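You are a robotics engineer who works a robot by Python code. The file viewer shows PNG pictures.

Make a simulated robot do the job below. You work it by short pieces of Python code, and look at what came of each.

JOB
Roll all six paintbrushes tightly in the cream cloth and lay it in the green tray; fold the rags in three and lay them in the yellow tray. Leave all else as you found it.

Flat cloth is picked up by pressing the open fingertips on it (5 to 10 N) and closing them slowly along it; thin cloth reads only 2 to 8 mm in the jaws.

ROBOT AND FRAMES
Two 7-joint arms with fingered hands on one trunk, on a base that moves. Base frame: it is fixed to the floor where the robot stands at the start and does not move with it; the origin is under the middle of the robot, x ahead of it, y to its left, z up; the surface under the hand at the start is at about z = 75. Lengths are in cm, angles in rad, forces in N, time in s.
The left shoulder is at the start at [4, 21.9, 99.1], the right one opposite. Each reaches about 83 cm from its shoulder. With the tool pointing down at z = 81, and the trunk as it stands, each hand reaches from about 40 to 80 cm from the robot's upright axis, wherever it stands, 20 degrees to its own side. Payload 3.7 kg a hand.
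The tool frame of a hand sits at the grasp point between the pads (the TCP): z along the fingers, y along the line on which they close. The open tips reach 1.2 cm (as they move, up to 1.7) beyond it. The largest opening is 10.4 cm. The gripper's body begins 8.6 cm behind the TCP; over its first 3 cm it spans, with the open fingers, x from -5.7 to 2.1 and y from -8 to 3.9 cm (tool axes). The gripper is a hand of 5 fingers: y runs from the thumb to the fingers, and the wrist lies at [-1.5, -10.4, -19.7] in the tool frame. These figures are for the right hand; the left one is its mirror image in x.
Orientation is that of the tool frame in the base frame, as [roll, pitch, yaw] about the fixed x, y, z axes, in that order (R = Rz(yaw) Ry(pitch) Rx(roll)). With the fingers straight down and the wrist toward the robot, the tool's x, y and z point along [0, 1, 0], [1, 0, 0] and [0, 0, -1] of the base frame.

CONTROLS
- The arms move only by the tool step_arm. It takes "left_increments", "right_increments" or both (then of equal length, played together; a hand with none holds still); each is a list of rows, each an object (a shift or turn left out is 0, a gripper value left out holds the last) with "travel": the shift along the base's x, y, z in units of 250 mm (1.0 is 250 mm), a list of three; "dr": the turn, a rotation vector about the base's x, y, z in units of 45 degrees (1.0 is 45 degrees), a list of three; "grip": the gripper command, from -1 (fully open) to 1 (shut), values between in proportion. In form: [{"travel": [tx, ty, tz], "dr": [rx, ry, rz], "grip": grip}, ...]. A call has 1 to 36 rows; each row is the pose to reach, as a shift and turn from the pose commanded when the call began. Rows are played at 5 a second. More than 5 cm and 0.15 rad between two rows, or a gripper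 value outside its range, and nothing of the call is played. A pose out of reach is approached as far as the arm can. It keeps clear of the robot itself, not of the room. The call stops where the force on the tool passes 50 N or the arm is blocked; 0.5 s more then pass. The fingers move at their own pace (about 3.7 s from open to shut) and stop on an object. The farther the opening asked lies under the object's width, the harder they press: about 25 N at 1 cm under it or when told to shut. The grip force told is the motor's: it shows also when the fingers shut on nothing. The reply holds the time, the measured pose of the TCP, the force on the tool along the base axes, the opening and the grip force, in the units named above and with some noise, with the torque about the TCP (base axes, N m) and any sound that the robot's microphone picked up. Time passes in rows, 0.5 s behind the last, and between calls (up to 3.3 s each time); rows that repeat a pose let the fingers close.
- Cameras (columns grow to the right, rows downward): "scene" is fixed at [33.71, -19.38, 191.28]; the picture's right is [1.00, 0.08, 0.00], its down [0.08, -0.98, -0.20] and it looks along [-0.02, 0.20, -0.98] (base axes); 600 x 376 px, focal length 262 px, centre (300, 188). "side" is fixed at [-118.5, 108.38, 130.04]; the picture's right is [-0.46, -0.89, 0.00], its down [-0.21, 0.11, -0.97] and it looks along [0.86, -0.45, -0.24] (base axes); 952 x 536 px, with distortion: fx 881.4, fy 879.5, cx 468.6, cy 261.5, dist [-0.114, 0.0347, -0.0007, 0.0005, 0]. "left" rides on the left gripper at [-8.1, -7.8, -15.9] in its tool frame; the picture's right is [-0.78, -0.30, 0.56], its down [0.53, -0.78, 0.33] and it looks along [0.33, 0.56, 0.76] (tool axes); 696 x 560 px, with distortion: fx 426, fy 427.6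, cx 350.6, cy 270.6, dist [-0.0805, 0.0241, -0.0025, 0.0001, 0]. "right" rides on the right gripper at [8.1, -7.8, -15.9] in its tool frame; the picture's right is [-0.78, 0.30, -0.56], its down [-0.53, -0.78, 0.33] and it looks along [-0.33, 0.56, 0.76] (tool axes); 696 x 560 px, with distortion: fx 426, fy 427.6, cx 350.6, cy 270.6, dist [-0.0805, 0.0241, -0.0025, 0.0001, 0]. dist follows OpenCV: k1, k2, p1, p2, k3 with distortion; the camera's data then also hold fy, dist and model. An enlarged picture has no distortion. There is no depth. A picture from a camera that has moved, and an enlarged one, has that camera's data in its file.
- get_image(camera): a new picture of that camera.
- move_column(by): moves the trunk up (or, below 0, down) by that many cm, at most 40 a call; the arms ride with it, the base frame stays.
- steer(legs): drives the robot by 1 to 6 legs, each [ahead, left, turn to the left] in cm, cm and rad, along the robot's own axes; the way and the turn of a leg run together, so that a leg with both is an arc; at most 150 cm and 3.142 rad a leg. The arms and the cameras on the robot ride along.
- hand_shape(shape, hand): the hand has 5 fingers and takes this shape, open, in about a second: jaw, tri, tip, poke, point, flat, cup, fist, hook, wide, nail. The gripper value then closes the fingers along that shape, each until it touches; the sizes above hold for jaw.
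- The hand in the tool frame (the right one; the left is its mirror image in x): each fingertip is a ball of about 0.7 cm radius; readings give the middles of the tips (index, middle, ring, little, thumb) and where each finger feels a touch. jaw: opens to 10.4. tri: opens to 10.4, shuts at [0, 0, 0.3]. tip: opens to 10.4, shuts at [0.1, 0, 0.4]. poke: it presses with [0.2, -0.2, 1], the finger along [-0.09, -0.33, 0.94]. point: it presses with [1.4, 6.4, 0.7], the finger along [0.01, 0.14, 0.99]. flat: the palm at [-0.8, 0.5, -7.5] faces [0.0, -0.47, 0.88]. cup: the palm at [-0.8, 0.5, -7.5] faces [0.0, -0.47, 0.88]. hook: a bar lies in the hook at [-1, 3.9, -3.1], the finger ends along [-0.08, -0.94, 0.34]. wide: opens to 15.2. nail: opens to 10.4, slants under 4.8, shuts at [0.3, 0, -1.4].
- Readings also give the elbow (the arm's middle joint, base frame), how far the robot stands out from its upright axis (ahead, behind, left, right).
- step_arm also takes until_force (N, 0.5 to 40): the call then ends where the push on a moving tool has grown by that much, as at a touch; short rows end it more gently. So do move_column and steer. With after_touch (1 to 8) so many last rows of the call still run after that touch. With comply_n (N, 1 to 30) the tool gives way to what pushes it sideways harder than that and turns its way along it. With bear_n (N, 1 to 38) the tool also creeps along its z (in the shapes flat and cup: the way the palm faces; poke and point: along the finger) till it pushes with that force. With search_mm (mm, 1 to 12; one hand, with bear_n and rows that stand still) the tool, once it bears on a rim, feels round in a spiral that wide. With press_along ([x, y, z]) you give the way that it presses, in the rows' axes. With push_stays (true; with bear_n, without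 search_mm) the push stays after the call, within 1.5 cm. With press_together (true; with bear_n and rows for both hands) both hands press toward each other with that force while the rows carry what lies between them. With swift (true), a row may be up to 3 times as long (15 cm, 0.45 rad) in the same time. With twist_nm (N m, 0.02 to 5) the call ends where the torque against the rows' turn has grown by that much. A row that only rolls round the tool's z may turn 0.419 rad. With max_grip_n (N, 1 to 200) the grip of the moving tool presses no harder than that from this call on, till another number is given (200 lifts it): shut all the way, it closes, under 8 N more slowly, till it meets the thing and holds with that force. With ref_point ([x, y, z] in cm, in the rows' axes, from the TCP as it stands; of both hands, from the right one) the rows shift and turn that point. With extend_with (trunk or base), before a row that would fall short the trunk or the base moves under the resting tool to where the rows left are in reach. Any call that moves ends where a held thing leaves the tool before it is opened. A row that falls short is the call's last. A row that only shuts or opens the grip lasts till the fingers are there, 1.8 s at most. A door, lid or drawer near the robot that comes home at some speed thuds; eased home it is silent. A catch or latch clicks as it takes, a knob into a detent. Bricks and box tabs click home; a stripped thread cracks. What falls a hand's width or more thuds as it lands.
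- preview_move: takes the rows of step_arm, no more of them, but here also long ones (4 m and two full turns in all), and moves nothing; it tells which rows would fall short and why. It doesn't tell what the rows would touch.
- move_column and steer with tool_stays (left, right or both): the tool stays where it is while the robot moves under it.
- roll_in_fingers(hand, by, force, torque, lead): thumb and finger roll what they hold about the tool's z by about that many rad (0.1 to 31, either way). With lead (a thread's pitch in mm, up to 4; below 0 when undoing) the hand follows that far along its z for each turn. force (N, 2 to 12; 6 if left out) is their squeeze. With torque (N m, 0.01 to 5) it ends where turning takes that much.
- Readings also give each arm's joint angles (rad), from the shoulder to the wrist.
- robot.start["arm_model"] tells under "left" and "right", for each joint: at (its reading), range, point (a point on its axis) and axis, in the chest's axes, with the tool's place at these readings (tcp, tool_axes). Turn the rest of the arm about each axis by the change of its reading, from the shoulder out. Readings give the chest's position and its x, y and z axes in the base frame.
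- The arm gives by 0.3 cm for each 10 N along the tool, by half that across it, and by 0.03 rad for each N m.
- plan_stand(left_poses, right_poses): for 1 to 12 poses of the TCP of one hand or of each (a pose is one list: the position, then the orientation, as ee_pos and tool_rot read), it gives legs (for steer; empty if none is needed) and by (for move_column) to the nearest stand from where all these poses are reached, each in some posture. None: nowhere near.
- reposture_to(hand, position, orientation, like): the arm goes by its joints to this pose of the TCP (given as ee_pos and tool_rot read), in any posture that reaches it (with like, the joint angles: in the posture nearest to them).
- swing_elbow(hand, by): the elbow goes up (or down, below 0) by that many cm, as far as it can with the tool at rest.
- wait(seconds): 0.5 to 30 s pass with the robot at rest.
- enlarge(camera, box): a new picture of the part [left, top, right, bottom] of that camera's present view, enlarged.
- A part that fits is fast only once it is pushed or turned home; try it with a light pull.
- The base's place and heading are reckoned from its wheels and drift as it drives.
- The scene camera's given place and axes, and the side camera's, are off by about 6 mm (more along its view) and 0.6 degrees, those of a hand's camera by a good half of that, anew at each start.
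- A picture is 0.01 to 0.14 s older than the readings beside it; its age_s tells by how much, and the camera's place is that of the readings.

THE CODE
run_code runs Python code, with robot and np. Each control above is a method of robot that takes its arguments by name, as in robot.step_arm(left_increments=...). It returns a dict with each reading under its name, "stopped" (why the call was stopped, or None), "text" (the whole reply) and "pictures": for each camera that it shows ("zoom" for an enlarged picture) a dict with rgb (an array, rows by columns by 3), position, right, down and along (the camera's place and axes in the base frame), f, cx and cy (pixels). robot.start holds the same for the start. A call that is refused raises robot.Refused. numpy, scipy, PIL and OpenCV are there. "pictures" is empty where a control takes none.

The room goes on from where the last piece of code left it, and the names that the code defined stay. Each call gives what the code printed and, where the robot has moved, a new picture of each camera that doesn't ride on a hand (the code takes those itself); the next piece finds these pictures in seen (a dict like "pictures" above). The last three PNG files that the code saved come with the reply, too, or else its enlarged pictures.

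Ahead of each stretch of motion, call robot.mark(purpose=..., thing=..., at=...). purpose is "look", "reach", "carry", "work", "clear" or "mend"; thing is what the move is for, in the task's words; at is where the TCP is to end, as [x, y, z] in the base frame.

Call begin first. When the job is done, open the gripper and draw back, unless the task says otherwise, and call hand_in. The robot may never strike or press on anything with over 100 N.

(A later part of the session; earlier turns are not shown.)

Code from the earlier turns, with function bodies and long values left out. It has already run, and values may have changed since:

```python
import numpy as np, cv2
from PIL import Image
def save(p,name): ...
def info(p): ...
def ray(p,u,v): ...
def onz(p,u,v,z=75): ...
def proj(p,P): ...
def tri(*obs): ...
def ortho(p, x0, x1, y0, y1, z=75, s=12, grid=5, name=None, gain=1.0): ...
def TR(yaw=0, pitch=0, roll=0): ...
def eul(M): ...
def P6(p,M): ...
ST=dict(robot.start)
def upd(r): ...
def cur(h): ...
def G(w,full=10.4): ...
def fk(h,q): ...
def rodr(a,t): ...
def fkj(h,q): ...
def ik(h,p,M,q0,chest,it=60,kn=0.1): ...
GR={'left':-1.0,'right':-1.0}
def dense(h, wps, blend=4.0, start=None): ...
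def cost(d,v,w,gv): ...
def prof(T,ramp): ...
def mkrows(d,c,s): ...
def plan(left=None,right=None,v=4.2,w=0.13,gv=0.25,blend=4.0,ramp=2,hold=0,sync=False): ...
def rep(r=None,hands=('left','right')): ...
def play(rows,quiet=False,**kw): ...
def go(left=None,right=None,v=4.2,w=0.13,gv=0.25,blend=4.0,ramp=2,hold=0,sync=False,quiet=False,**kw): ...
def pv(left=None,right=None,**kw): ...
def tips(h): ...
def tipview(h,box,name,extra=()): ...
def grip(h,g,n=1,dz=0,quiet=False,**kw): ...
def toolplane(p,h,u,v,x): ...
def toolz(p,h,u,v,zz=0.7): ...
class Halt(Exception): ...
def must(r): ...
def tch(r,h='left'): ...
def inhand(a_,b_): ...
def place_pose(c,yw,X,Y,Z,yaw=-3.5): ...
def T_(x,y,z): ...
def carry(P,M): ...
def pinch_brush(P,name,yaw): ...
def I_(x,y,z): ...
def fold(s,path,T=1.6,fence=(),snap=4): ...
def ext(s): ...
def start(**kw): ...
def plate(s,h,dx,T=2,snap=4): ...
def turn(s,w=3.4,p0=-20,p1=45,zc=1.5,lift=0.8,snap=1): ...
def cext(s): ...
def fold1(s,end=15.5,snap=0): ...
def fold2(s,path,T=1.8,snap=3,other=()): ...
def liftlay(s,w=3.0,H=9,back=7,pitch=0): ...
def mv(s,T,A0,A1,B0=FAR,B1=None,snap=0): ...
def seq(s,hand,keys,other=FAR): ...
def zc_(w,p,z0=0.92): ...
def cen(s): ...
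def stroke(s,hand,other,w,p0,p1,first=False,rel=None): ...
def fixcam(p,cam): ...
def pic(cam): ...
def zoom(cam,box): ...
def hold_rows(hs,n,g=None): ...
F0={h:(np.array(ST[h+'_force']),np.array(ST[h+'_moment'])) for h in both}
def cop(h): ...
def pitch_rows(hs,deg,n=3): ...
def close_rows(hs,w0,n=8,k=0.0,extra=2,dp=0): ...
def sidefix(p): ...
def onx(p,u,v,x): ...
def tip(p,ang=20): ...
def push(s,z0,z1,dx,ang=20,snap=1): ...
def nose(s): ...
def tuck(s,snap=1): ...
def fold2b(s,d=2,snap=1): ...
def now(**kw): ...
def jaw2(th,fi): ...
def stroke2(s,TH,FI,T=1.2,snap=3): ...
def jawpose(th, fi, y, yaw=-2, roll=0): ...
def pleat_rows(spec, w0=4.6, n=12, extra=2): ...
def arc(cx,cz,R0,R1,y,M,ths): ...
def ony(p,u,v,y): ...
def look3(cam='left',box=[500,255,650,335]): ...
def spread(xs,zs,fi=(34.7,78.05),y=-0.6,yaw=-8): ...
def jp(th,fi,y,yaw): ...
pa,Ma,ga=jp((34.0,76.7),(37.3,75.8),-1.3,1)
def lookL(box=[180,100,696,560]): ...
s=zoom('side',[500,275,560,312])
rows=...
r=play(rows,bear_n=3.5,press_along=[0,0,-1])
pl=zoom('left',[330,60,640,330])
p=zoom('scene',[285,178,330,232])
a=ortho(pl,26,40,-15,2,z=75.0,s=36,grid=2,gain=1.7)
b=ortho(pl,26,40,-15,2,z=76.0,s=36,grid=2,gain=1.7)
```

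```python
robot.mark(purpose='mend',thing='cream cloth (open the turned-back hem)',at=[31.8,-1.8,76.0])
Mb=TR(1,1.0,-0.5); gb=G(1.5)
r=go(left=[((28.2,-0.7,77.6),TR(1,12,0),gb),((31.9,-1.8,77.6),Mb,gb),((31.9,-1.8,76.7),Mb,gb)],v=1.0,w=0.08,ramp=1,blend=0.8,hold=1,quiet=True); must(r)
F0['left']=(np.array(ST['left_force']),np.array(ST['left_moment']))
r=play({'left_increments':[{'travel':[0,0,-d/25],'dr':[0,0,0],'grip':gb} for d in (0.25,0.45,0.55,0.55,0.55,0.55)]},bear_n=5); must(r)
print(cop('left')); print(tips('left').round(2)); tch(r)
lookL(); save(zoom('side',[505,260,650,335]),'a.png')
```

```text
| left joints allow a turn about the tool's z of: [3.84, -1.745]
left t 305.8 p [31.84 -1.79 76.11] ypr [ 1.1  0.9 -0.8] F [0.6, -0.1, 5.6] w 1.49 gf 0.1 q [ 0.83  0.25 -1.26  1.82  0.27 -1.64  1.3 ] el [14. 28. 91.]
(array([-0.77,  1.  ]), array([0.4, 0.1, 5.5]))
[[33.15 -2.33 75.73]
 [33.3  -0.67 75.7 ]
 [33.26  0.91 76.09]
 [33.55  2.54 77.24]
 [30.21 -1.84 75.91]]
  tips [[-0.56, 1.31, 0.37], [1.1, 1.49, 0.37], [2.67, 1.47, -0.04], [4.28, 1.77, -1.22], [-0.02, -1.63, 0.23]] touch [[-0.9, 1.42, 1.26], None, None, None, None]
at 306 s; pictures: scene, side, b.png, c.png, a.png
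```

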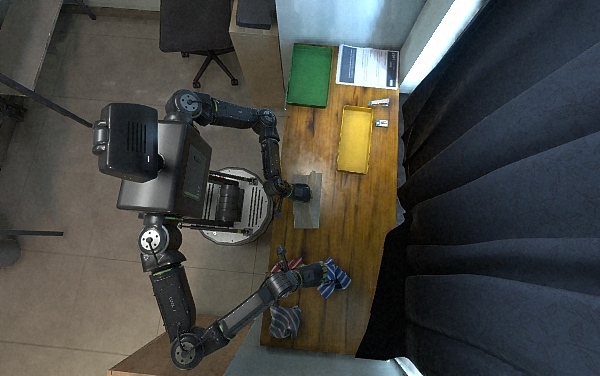

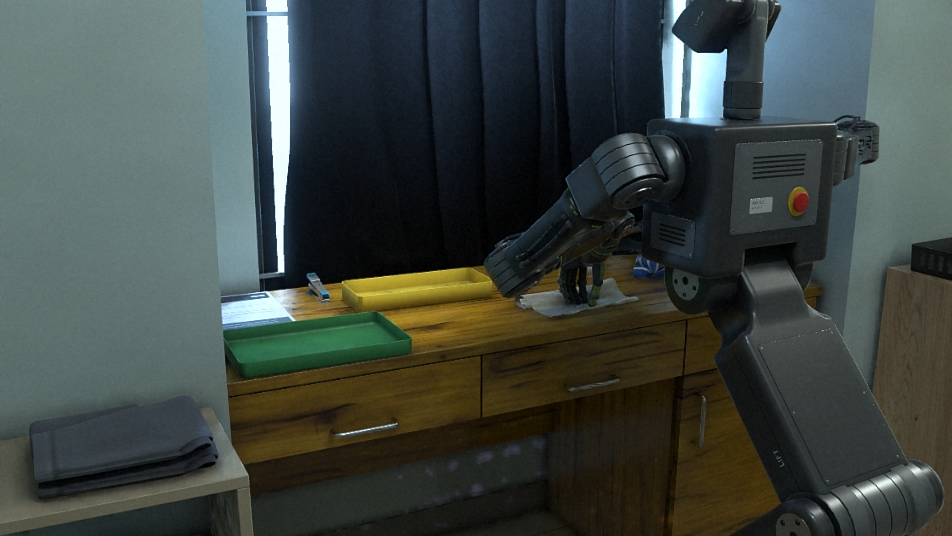

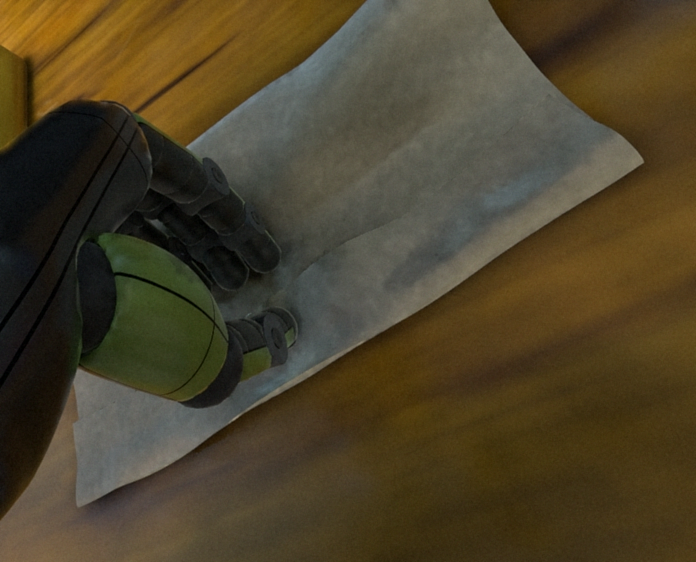

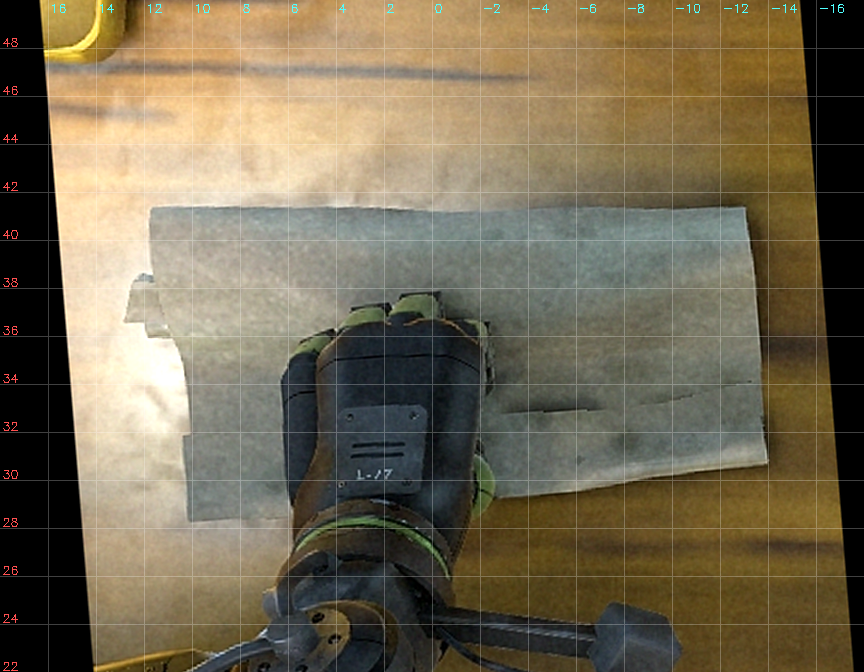

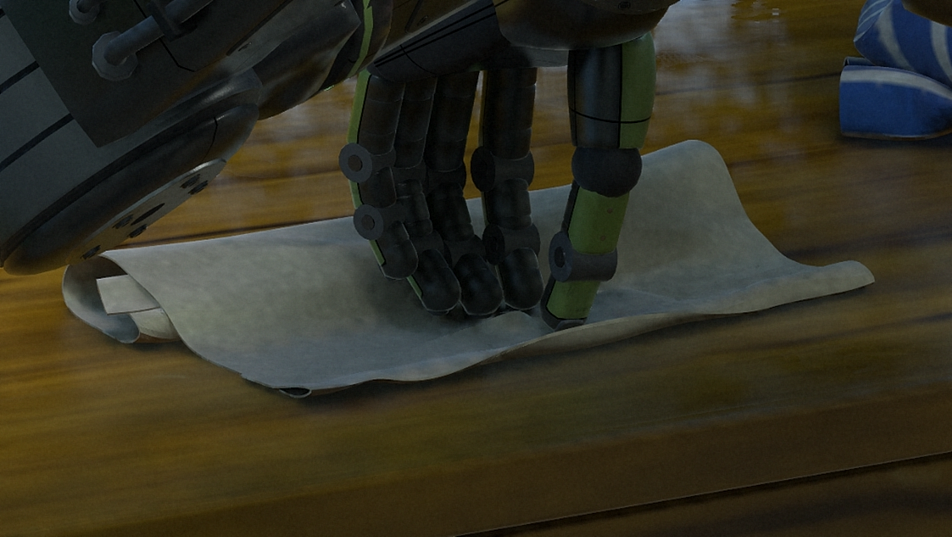

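```python
def spread_rows(h,w0,w1,n,dps,extra=1):
    p,M=cur(h); d=M[:,1].copy(); d[2]=0; d/=np.linalg.norm(d); rs=[]
    for i in list(range(1,n+1))+[n]*extra:
        w=w0+(w1-w0)*i/n; dp=np.interp(i/n,np.linspace(0,1,len(dps)),dps)
        rs.append({'travel':(-d*0.5*(w-w0)/25).tolist(),'dr':(M[:,0]*np.radians(dp)/(np.pi/4)).tolist(),'grip':G(w)})
    return {h+'_increments':rs}
r=play(spread_rows('left',1.5,5.5,10,[-1.4,-0.9,-0.5]),bear_n=6); must(r)
print(cop('left')); print(tips('left').round(2)); tch(r)
lookL(); save(zoom('side',[505,260,650,335]),'a.png')
```

```text
| left joints allow a turn about the tool's z of: [4.014, -0.524]
left t 308.7 p [29.96 -1.85 76.02] ypr [ 1.1  0.1 -0.6] F [1.8, -0.7, 5.7] w 4.32 gf 1.6 q [ 0.81  0.26 -1.28  1.88  0.23 -1.68  1.33] el [14. 28. 90.]
(array([-0.49,  2.53]), array([ 1.6, -0.5,  5.6]))
[[33.07 -2.39 75.66]
 [32.7  -0.71 75.74]
 [32.41  1.01 75.94]
 [32.59  2.48 77.14]
 [27.31 -1.87 75.85]]
  tips [[-0.6, 3.1, 0.36], [1.09, 2.76, 0.26], [2.81, 2.5, 0.05], [4.27, 2.71, -1.17], [0.03, -2.65, 0.17]] touch [[-1.02, 3.28, 1.28], None, None, None, None]
at 310 s; pictures: scene, side, b.png, c.png, a.png
```

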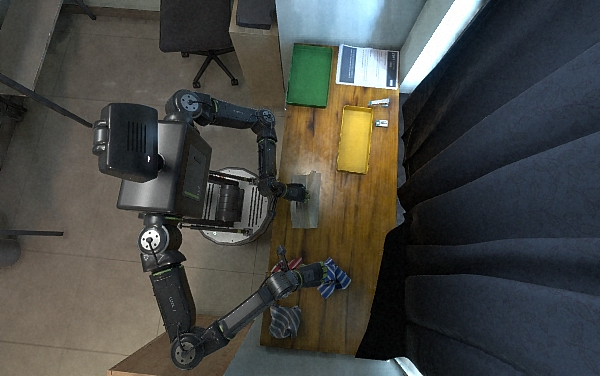

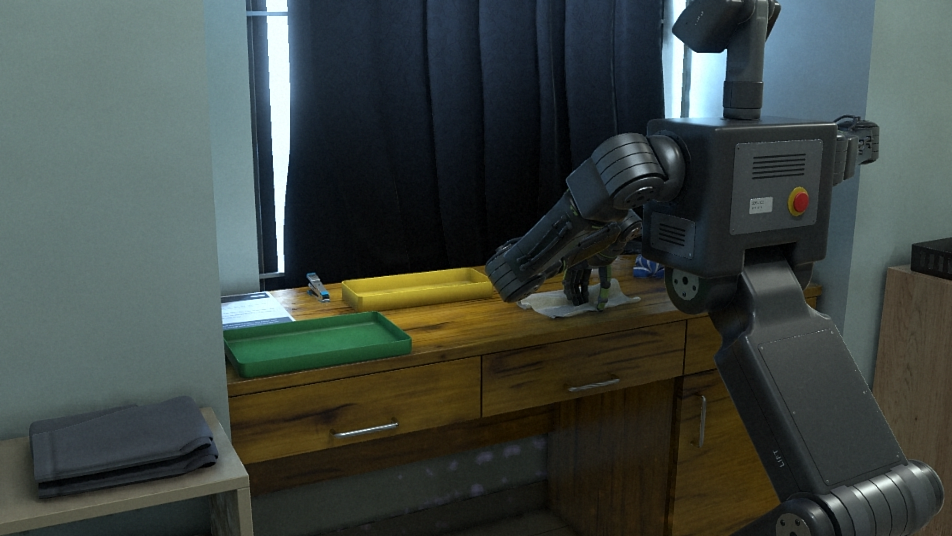

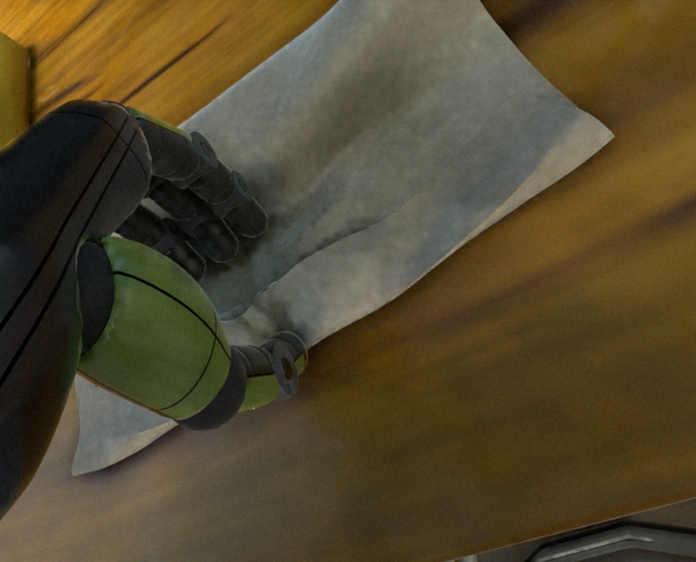

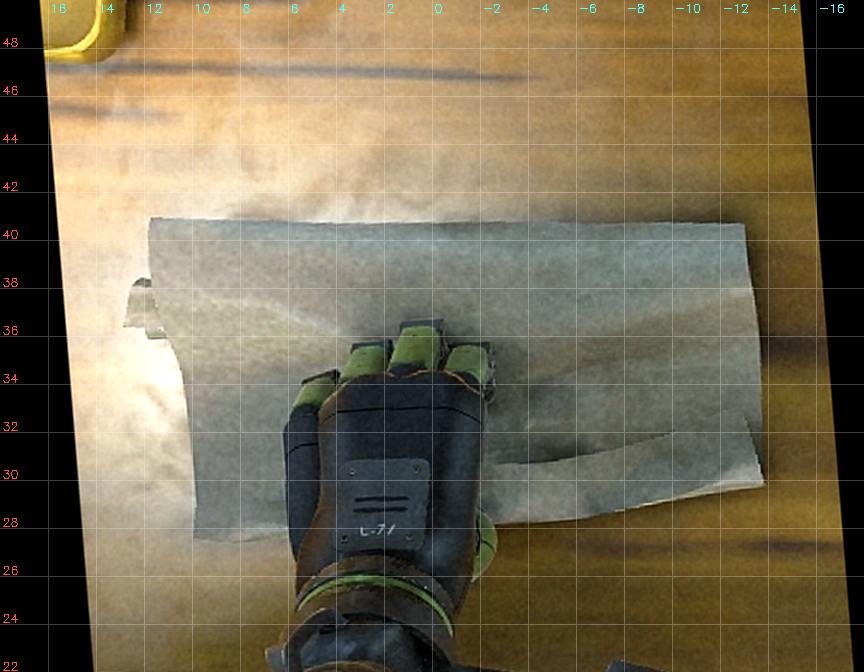

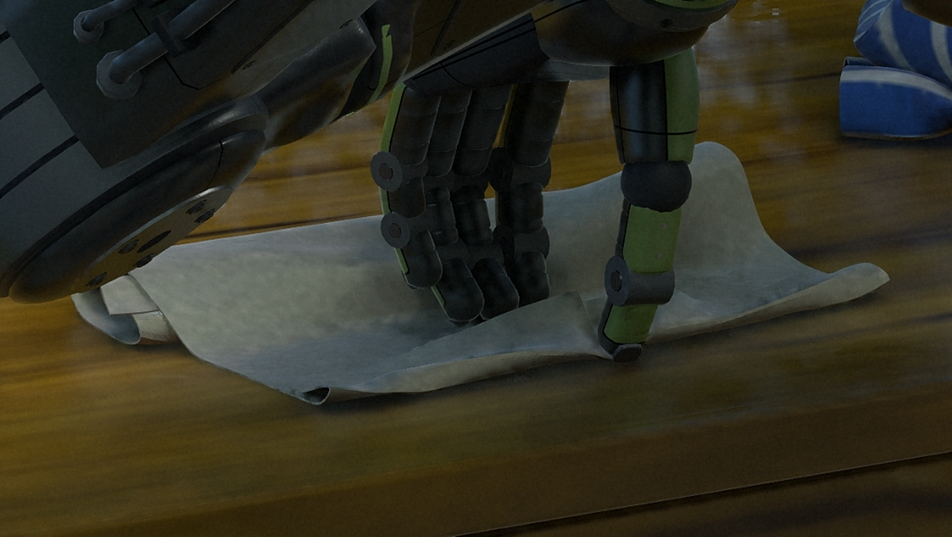

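```python
robot.mark(purpose='mend',thing='cream cloth (open the turned-back hem)',at=[28.0,-1.85,76.2])
W=[jp((27.2,75.75),(x,z),-1.85,1) for x,z in ((32.9,75.98),(31.0,75.98),(29.6,75.95))]
W.append((np.array([27.95,-1.85,76.2]),W[-1][1],1.0))
r=go(left=W,v=0.35,w=0.04,gv=0.09,ramp=1,blend=0,hold=3,max_grip_n=8); must(r)
print(cop('left')); print(tips('left').round(2)); tch(r)
lookL(); save(zoom('side',[505,260,650,335]),'a.png')
```

```text
| left joints allow a turn about the tool's z of: [4.363, -0.349]
left t 312.9 p [27.84 -1.76 75.92] ypr [ 0.7 -4.3 -0.1] F [0.3, -0.2, 0.4] w 1.1 gf 8.0 q [ 0.77  0.27 -1.35  1.97  0.11 -1.72  1.38] el [13. 28. 89.]
(array([-3.29, -3.73]), array([0.1, 0. , 0.3]))
[[28.85 -2.33 75.75]
 [28.92 -0.69 75.74]
 [28.72  0.93 75.83]
 [28.69  2.57 77.23]
 [27.46 -1.89 75.88]]
  tips [[-0.58, 0.99, 0.25], [1.06, 1.08, 0.26], [2.68, 0.9, 0.15], [4.32, 1.0, -1.25], [-0.13, -0.38, 0.01]] touch None
at 313 s; pictures: scene, side, b.png, c.png, a.png
```

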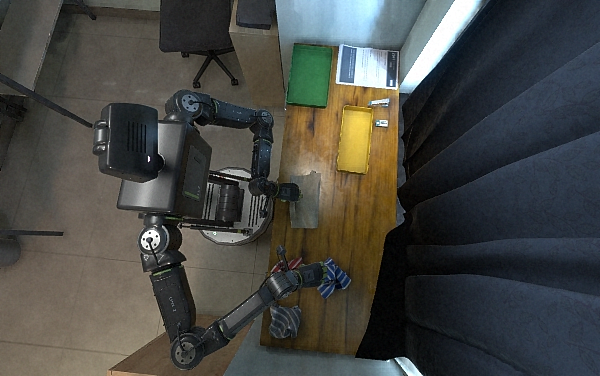

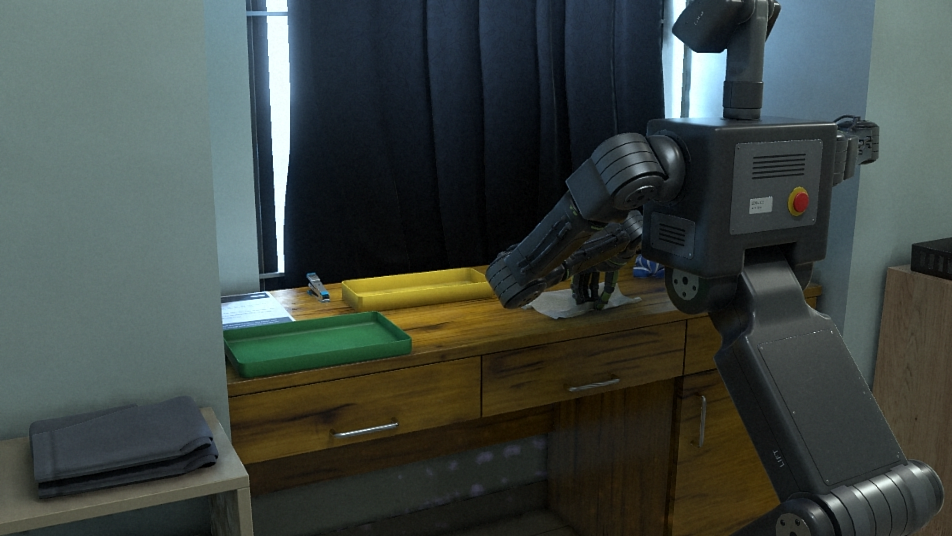

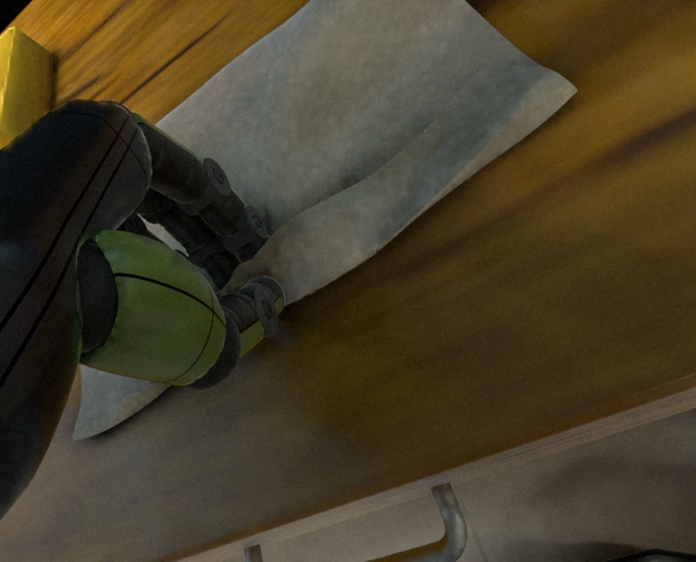

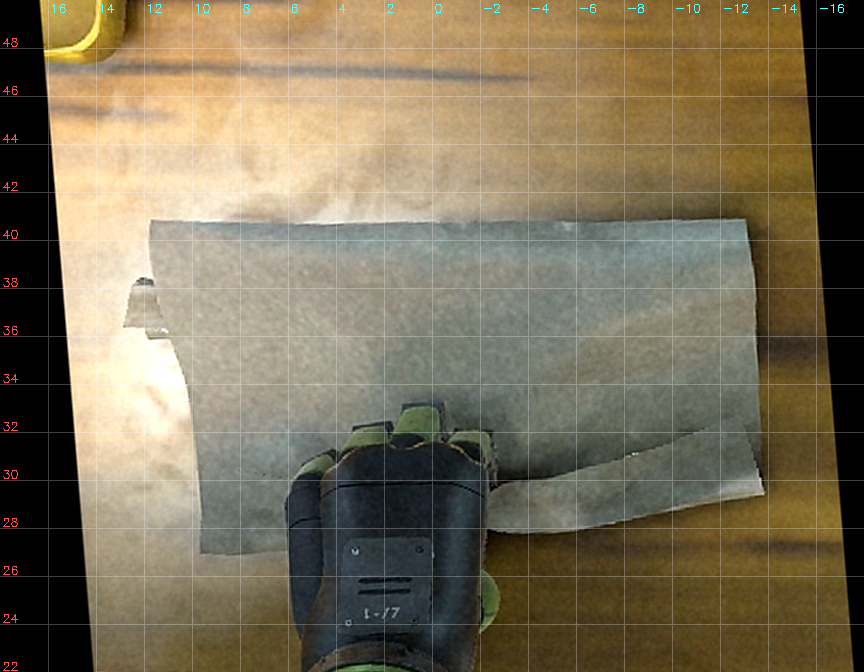

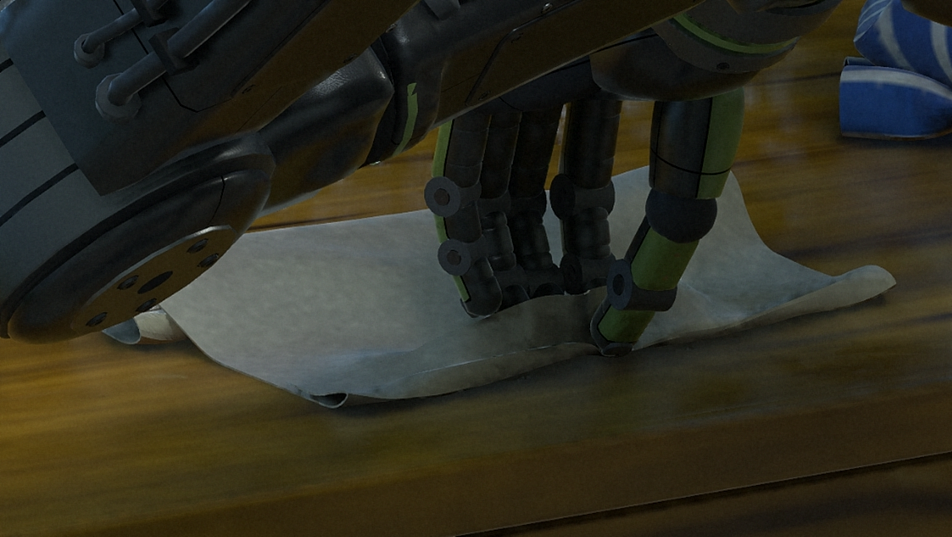

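```python
for pit in (-15,-25,-35):
    pv(left=[((26.8,-1.8,76.9),TR(1,pit/2,0),1),((25.2,-1.8,77.3),TR(1,pit,0),1),((23,-1.8,77.5),TR(1,pit,0),1)])
```

```text
4 rows: every row is in reach
left fingertips at the last pose, as now bent (base frame): [[24.0, -2.4, 77.5], [24.0, -0.7, 77.6], [23.7, 0.9, 77.6], [23.5, 2.5, 78.9], [22.7, -2.0, 77.4]]
6 rows: every row is in reach
left fingertips at the last pose, as now bent (base frame): [[24.0, -2.4, 77.7], [23.9, -0.7, 77.8], [23.7, 0.9, 77.8], [23.3, 2.5, 79.0], [22.7, -2.0, 77.4]]
7 rows: every row is in reach
left fingertips at the last pose, as now bent (base frame): [[24.0, -2.4, 77.8], [23.9, -0.7, 77.9], [23.6, 0.9, 77.9], [23.0, 2.4, 79.1], [22.7, -2.0, 77.3]]
at 313 s; pictures: scene, side
```

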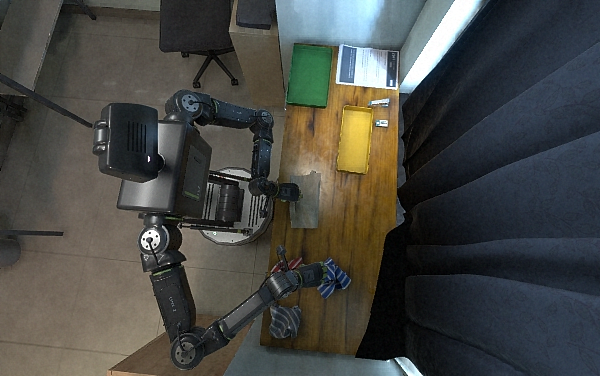

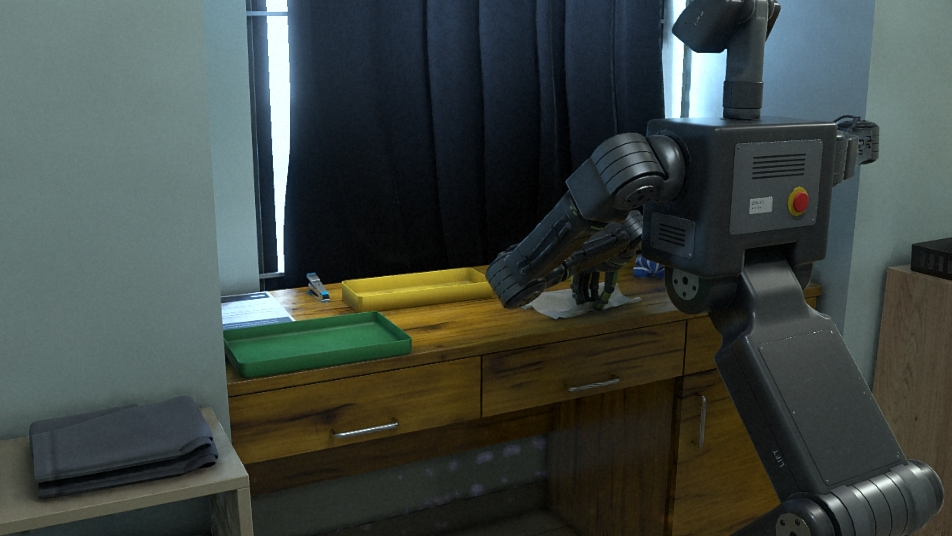

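```python
r=go(left=[((27.0,-1.8,76.9),TR(1,-18,0),1),((25.8,-1.8,77.3),TR(1,-35,0),1)],v=0.5,w=0.09,ramp=1,blend=0.5,hold=2,max_grip_n=10); must(r)
print(tips('left').round(2))
def lookL(box=[100,100,696,560]):
    pl=zoom('left',box); Image.fromarray(np.clip(np.asarray(pl['rgb']).astype(float)*1.4,0,255).astype(np.uint8)).save('b.png')
    p=zoom('scene',[265,165,350,235]); ortho(p,20,48,-18,18,z=76.0,s=24,grid=2,name='c.png',gain=1.5)
lookL(); save(zoom('side',[505,260,660,340]),'a.png')
```

```text
| left joints allow a turn about the tool's z of: [2.269, -1.047]
left t 315.2 p [25.7  -1.88 77.31] ypr [  1.1 -34.7   0.2] F [-0.1, -0.3, 0.4] w 0.83 gf 9.9 q [ 0.71  0.26 -1.7   2.02 -0.59 -1.82  1.58] el [11. 28. 87.]
[[26.67 -2.44 77.67]
 [26.59 -0.77 77.58]
 [26.24  0.77 77.56]
 [25.59  2.32 78.81]
 [25.47 -1.98 77.22]]
at 315 s; pictures: scene, side, b.png, c.png, a.png
```

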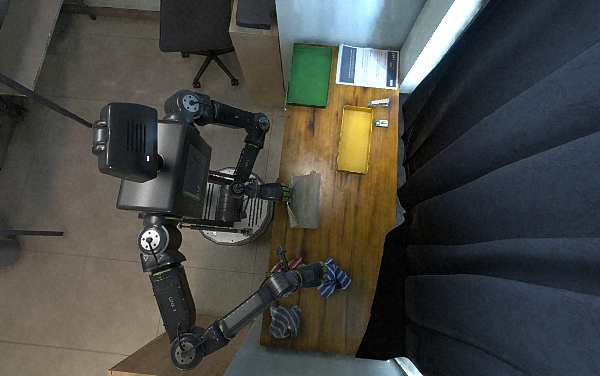

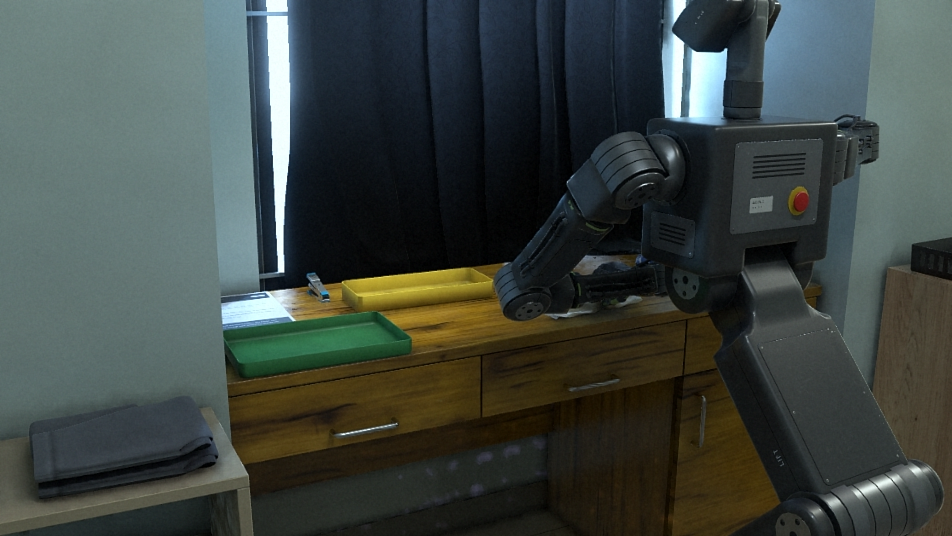

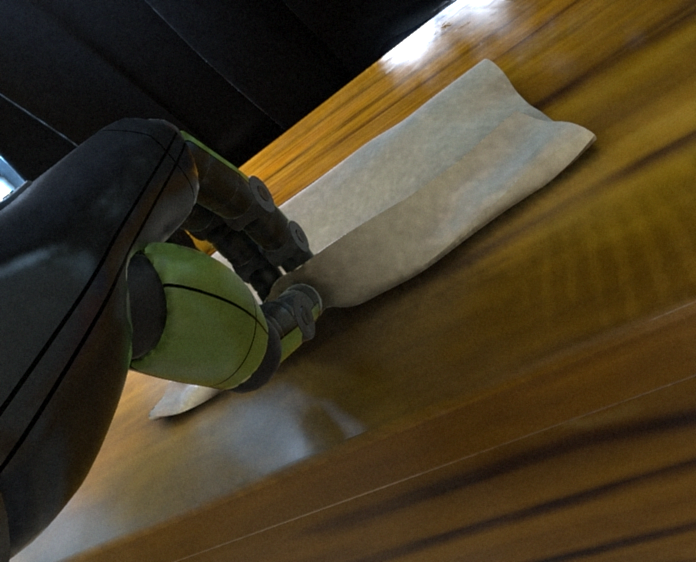

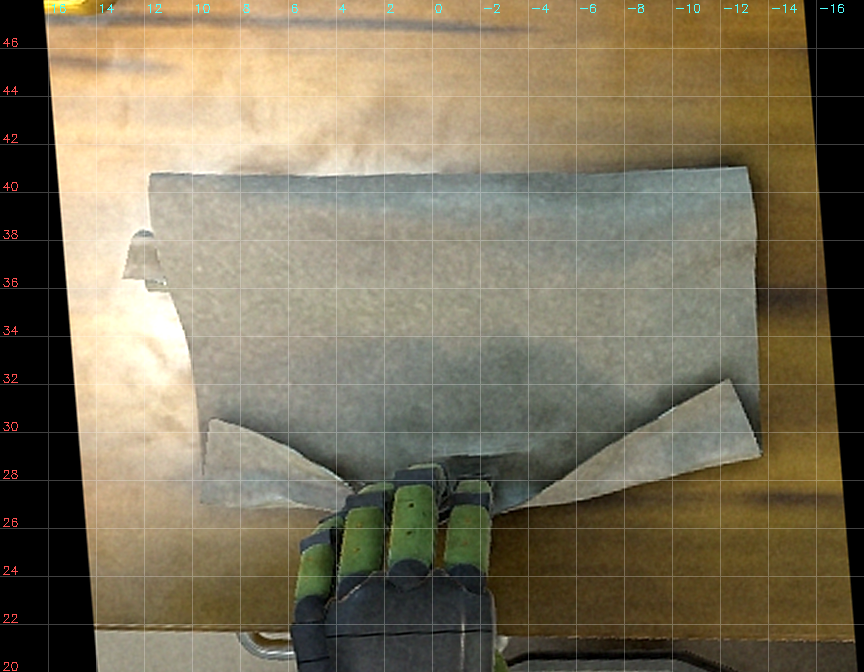

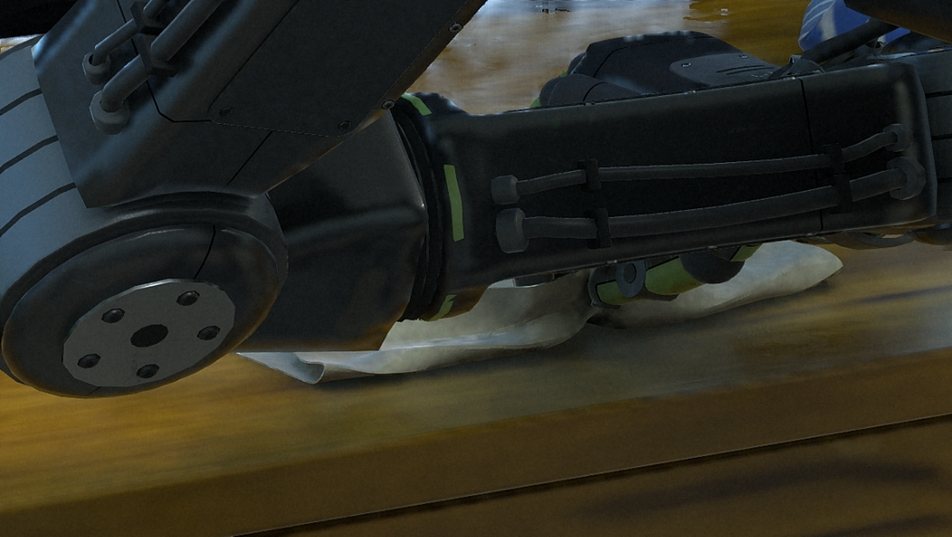

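```python
W=[((24.3,-1.85,77.2),TR(1,-47,0),1)]
pv(left=W,v=0.5,w=0.09)
r=go(left=W,v=0.4,w=0.07,ramp=1,blend=0.5,hold=2); must(r)
print(tips('left').round(2))
lookL(); save(zoom('side',[505,260,660,340]),'a.png')
```

```text
5 rows: every row is in reach
left fingertips at the last pose, as now bent (base frame): [[25.3, -2.4, 77.7], [25.2, -0.7, 77.7], [24.8, 0.9, 77.6], [24.0, 2.4, 78.6], [24.2, -1.8, 77.1]]
  | left joints allow a turn about the tool's z of: [2.793, -1.222]
left t 316.7 p [24.34 -1.85 77.23] ypr [  1.  -47.3  -0. ] F [-0.3, -0.7, 0.7] w 0.83 gf 10.6 q [ 0.53  0.27 -1.71  1.93 -0.98 -1.74  1.58] el [ 6. 29. 84.]
[[25.2  -2.42 77.79]
 [25.15 -0.75 77.69]
 [24.82  0.8  77.6 ]
 [23.93  2.35 78.67]
 [24.13 -1.95 77.09]]
at 317 s; pictures: scene, side, b.png, c.png, a.png
```

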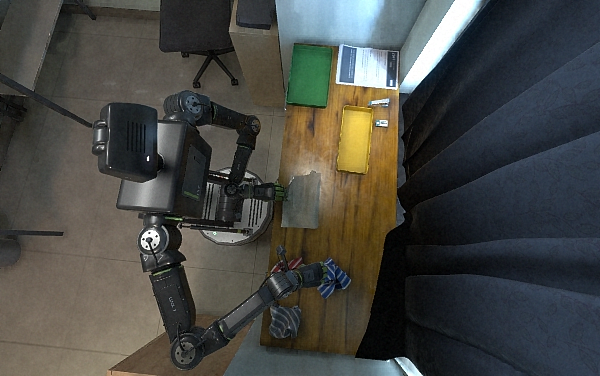

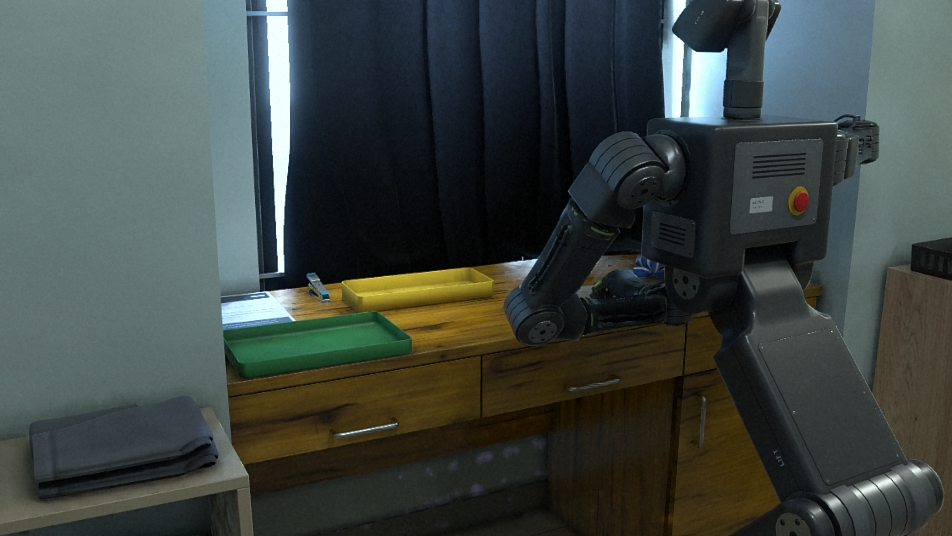

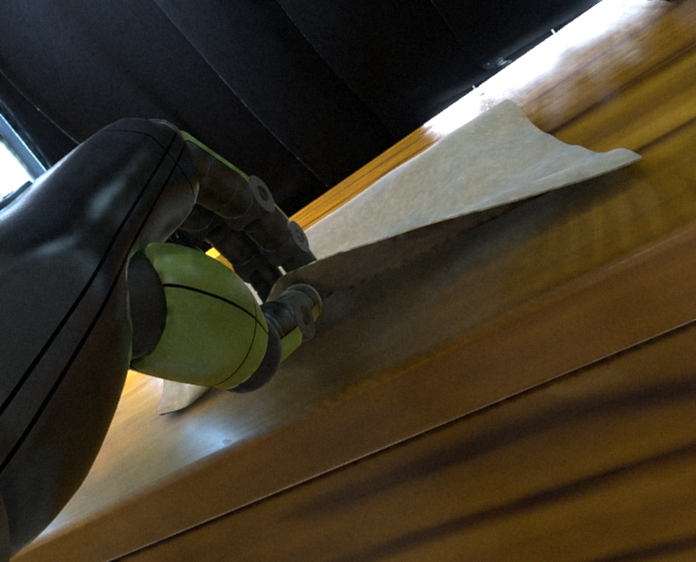

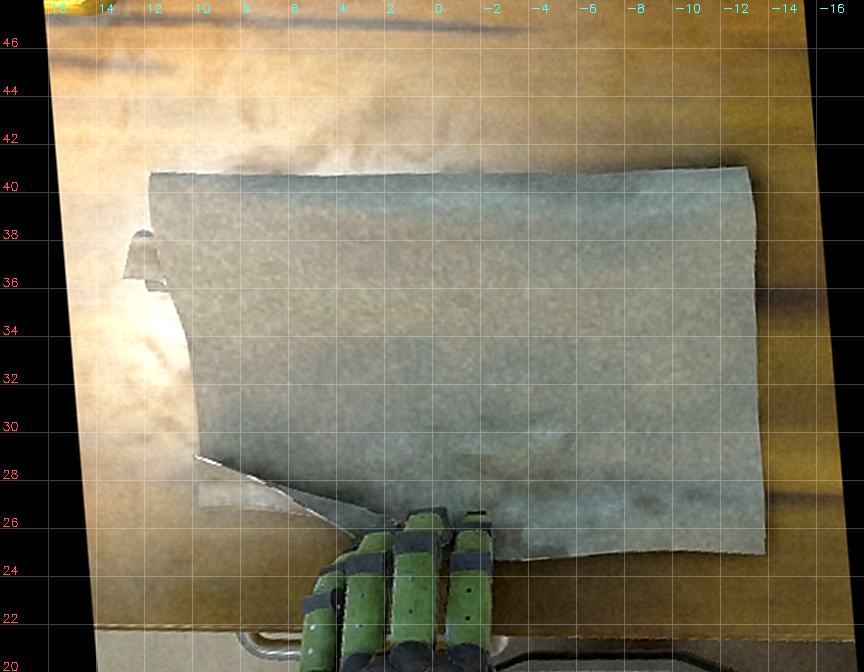

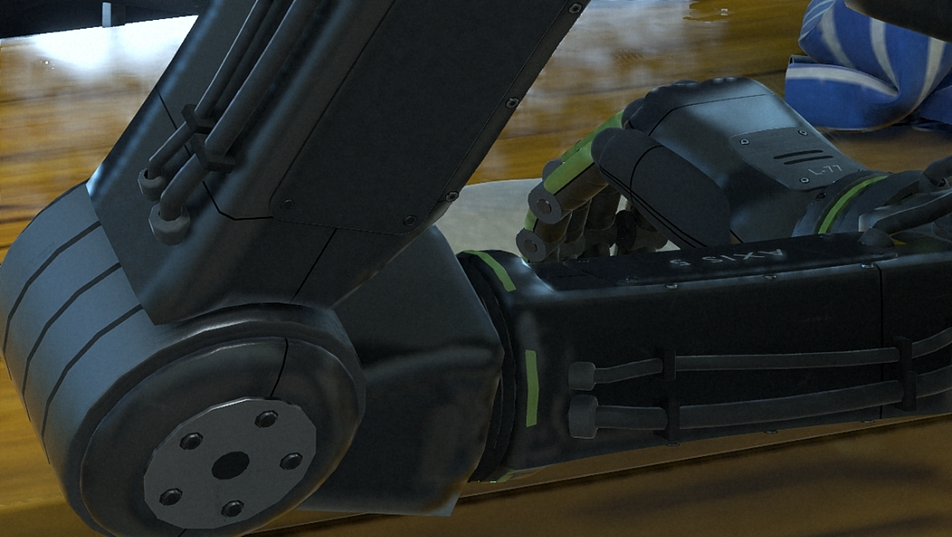

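```python
W=[((23.5,-2.0,77.0),TR(12,-49,-3),1)]
pv(left=W,v=0.5,w=0.09)
r=go(left=W,v=0.4,w=0.07,ramp=1,blend=0.5,hold=2); must(r)
print(tips('left').round(2))
lookL()
```

```text
4 rows: every row is in reach
left fingertips at the last pose, as now bent (base frame): [[24.5, -2.4, 77.5], [24.1, -0.7, 77.4], [23.5, 0.8, 77.3], [22.4, 2.2, 78.2], [23.4, -2.0, 76.8]]
  | left joints allow a turn about the tool's z of: [4.712, -0.873]
left t 318.1 p [23.51 -1.97 76.98] ypr [ 12.3 -49.   -3.3] F [-0.2, -0.7, 0.7] w 0.83 gf 9.6 q [ 0.38  0.18 -1.6   1.83 -1.14 -1.8   1.56] el [ 3. 26. 82.]
[[24.43 -2.38 77.59]
 [24.13 -0.74 77.42]
 [23.57  0.73 77.26]
 [22.41  2.16 78.25]
 [23.33 -2.11 76.84]]
at 318 s; pictures: scene, side, b.png, c.png
```

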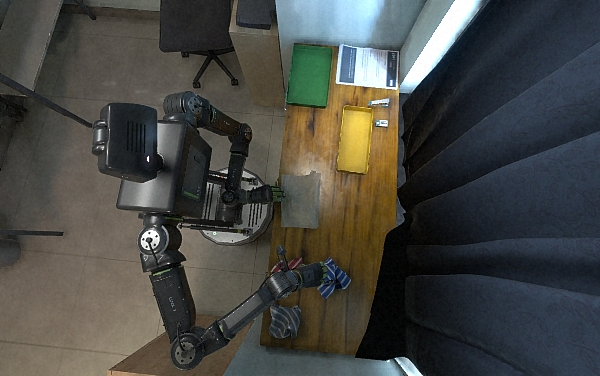

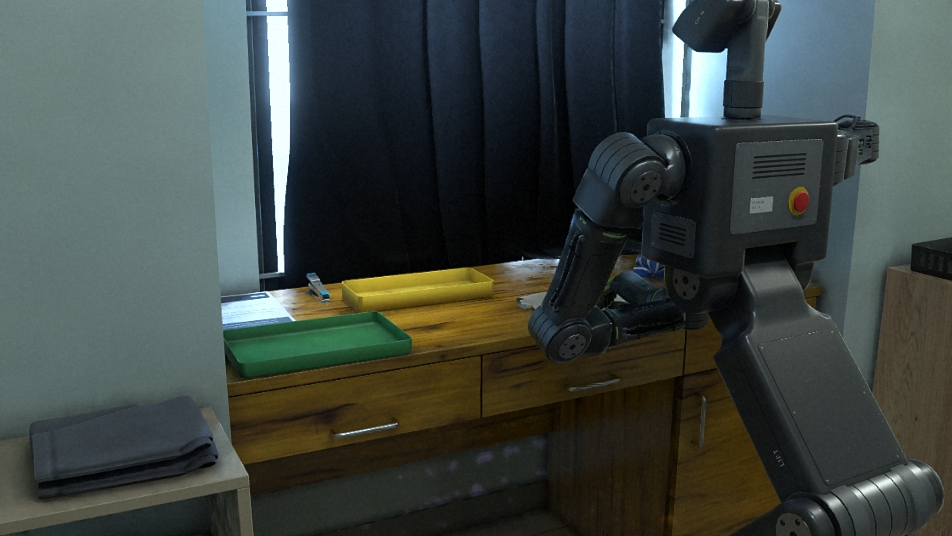

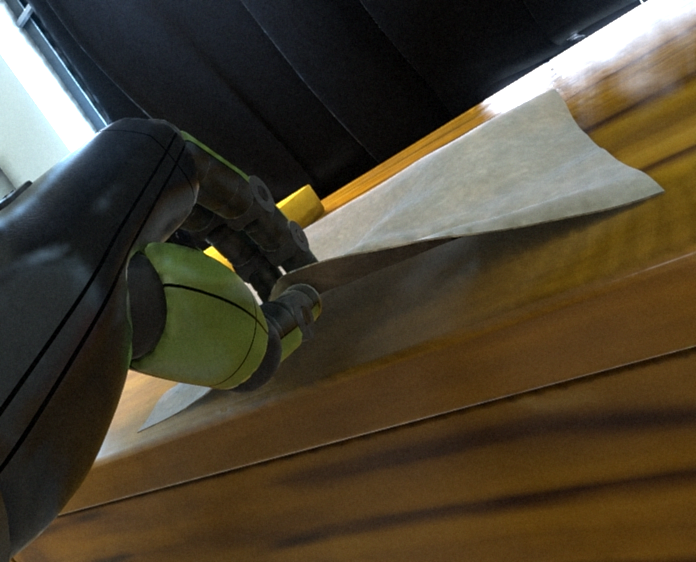

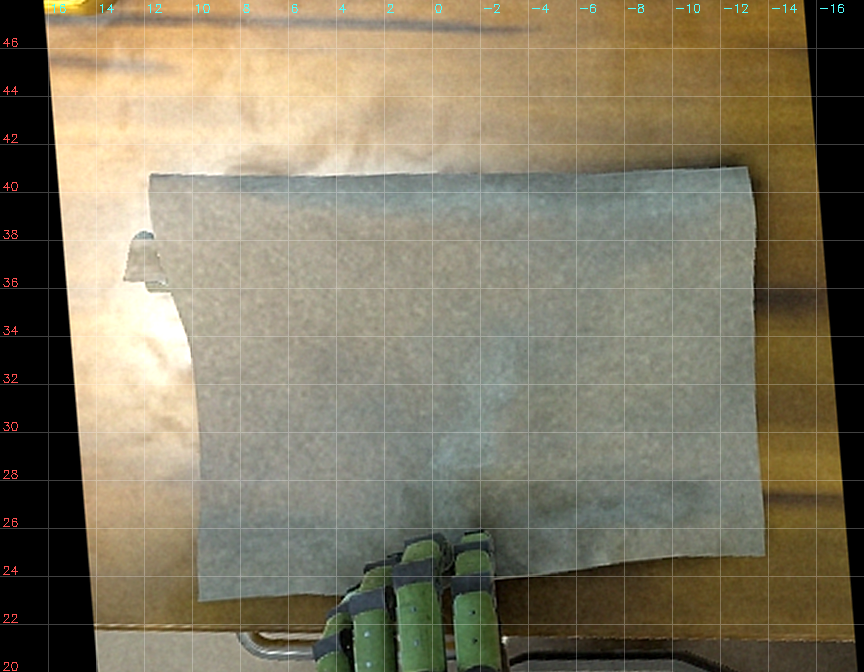

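```python
robot.mark(purpose='clear',thing='cream cloth',at=[24.0,-2.6,82.0])
p,M=cur('left')
r=go(left=[(p+M[:,1]*0.6,M,G(2.4))],v=0.5,gv=0.12,ramp=1,hold=1,max_grip_n=200,quiet=True); must(r)
W=[(p+[-2.6,-0.2,0.4],TR(8,-45,-2),G(2.6)),(p+[-2.4,-0.4,3.5],TR(4,-36,-1),G(3.4)),((24,-2.7,82.0),TR(0,-28,0),G(4.5))]
pv(left=W,v=1.5)
r=go(left=W,v=1.5,blend=1.2,ramp=1); must(r)
r=upd(robot.hand_shape(shape='flat',hand='left')); GR['left']=-1; rep(r,['left'])
print(ST['left_fingertips']); print(tips('left').round(2))
lookL([0,0,696,560]); save(zoom('side',[480,230,680,340]),'a.png')
```

```text
8 rows: every row is in reach
left fingertips at the last pose, as now bent (base frame): [[25.9, -3.3, 82.6], [25.9, -1.6, 82.6], [25.7, 0.0, 82.9], [25.4, 1.5, 84.1], [22.4, -2.7, 80.8]]
  | left joints allow a turn about the tool's z of: [5.411, -0.698]
left t 321.5 p [24.04 -2.69 82.08] ypr [ -0.  -27.9  -0.3] F [-0.2, -0.2, 0.4] w 4.37 gf 0.1 q [ 0.37  0.17 -1.28  2.18 -0.68 -1.72  1.09] el [ 3. 25. 82.]
left t 322.4 p [24.02 -2.69 82.05] ypr [  0.1 -28.   -0.3] F [-0.3, -0.6, 0.5] w 9.59 gf 0.0 q [ 0.37  0.17 -1.29  2.18 -0.69 -1.72  1.09] el [ 3. 25. 82.]
[[-1.11, 9.22, -2.1], [1.02, 10.35, -1.66], [3.24, 9.33, -1.81], [5.41, 7.07, -3.07], [-4.55, 5.36, -4.6]]
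[[31.17 -3.77 88.24]
 [32.38 -1.65 88.37]
 [31.41  0.57 88.01]
 [28.83  2.75 88.05]
 [26.59 -7.21 88.65]]
at 322 s; pictures: scene, side, b.png, c.png, a.png
```

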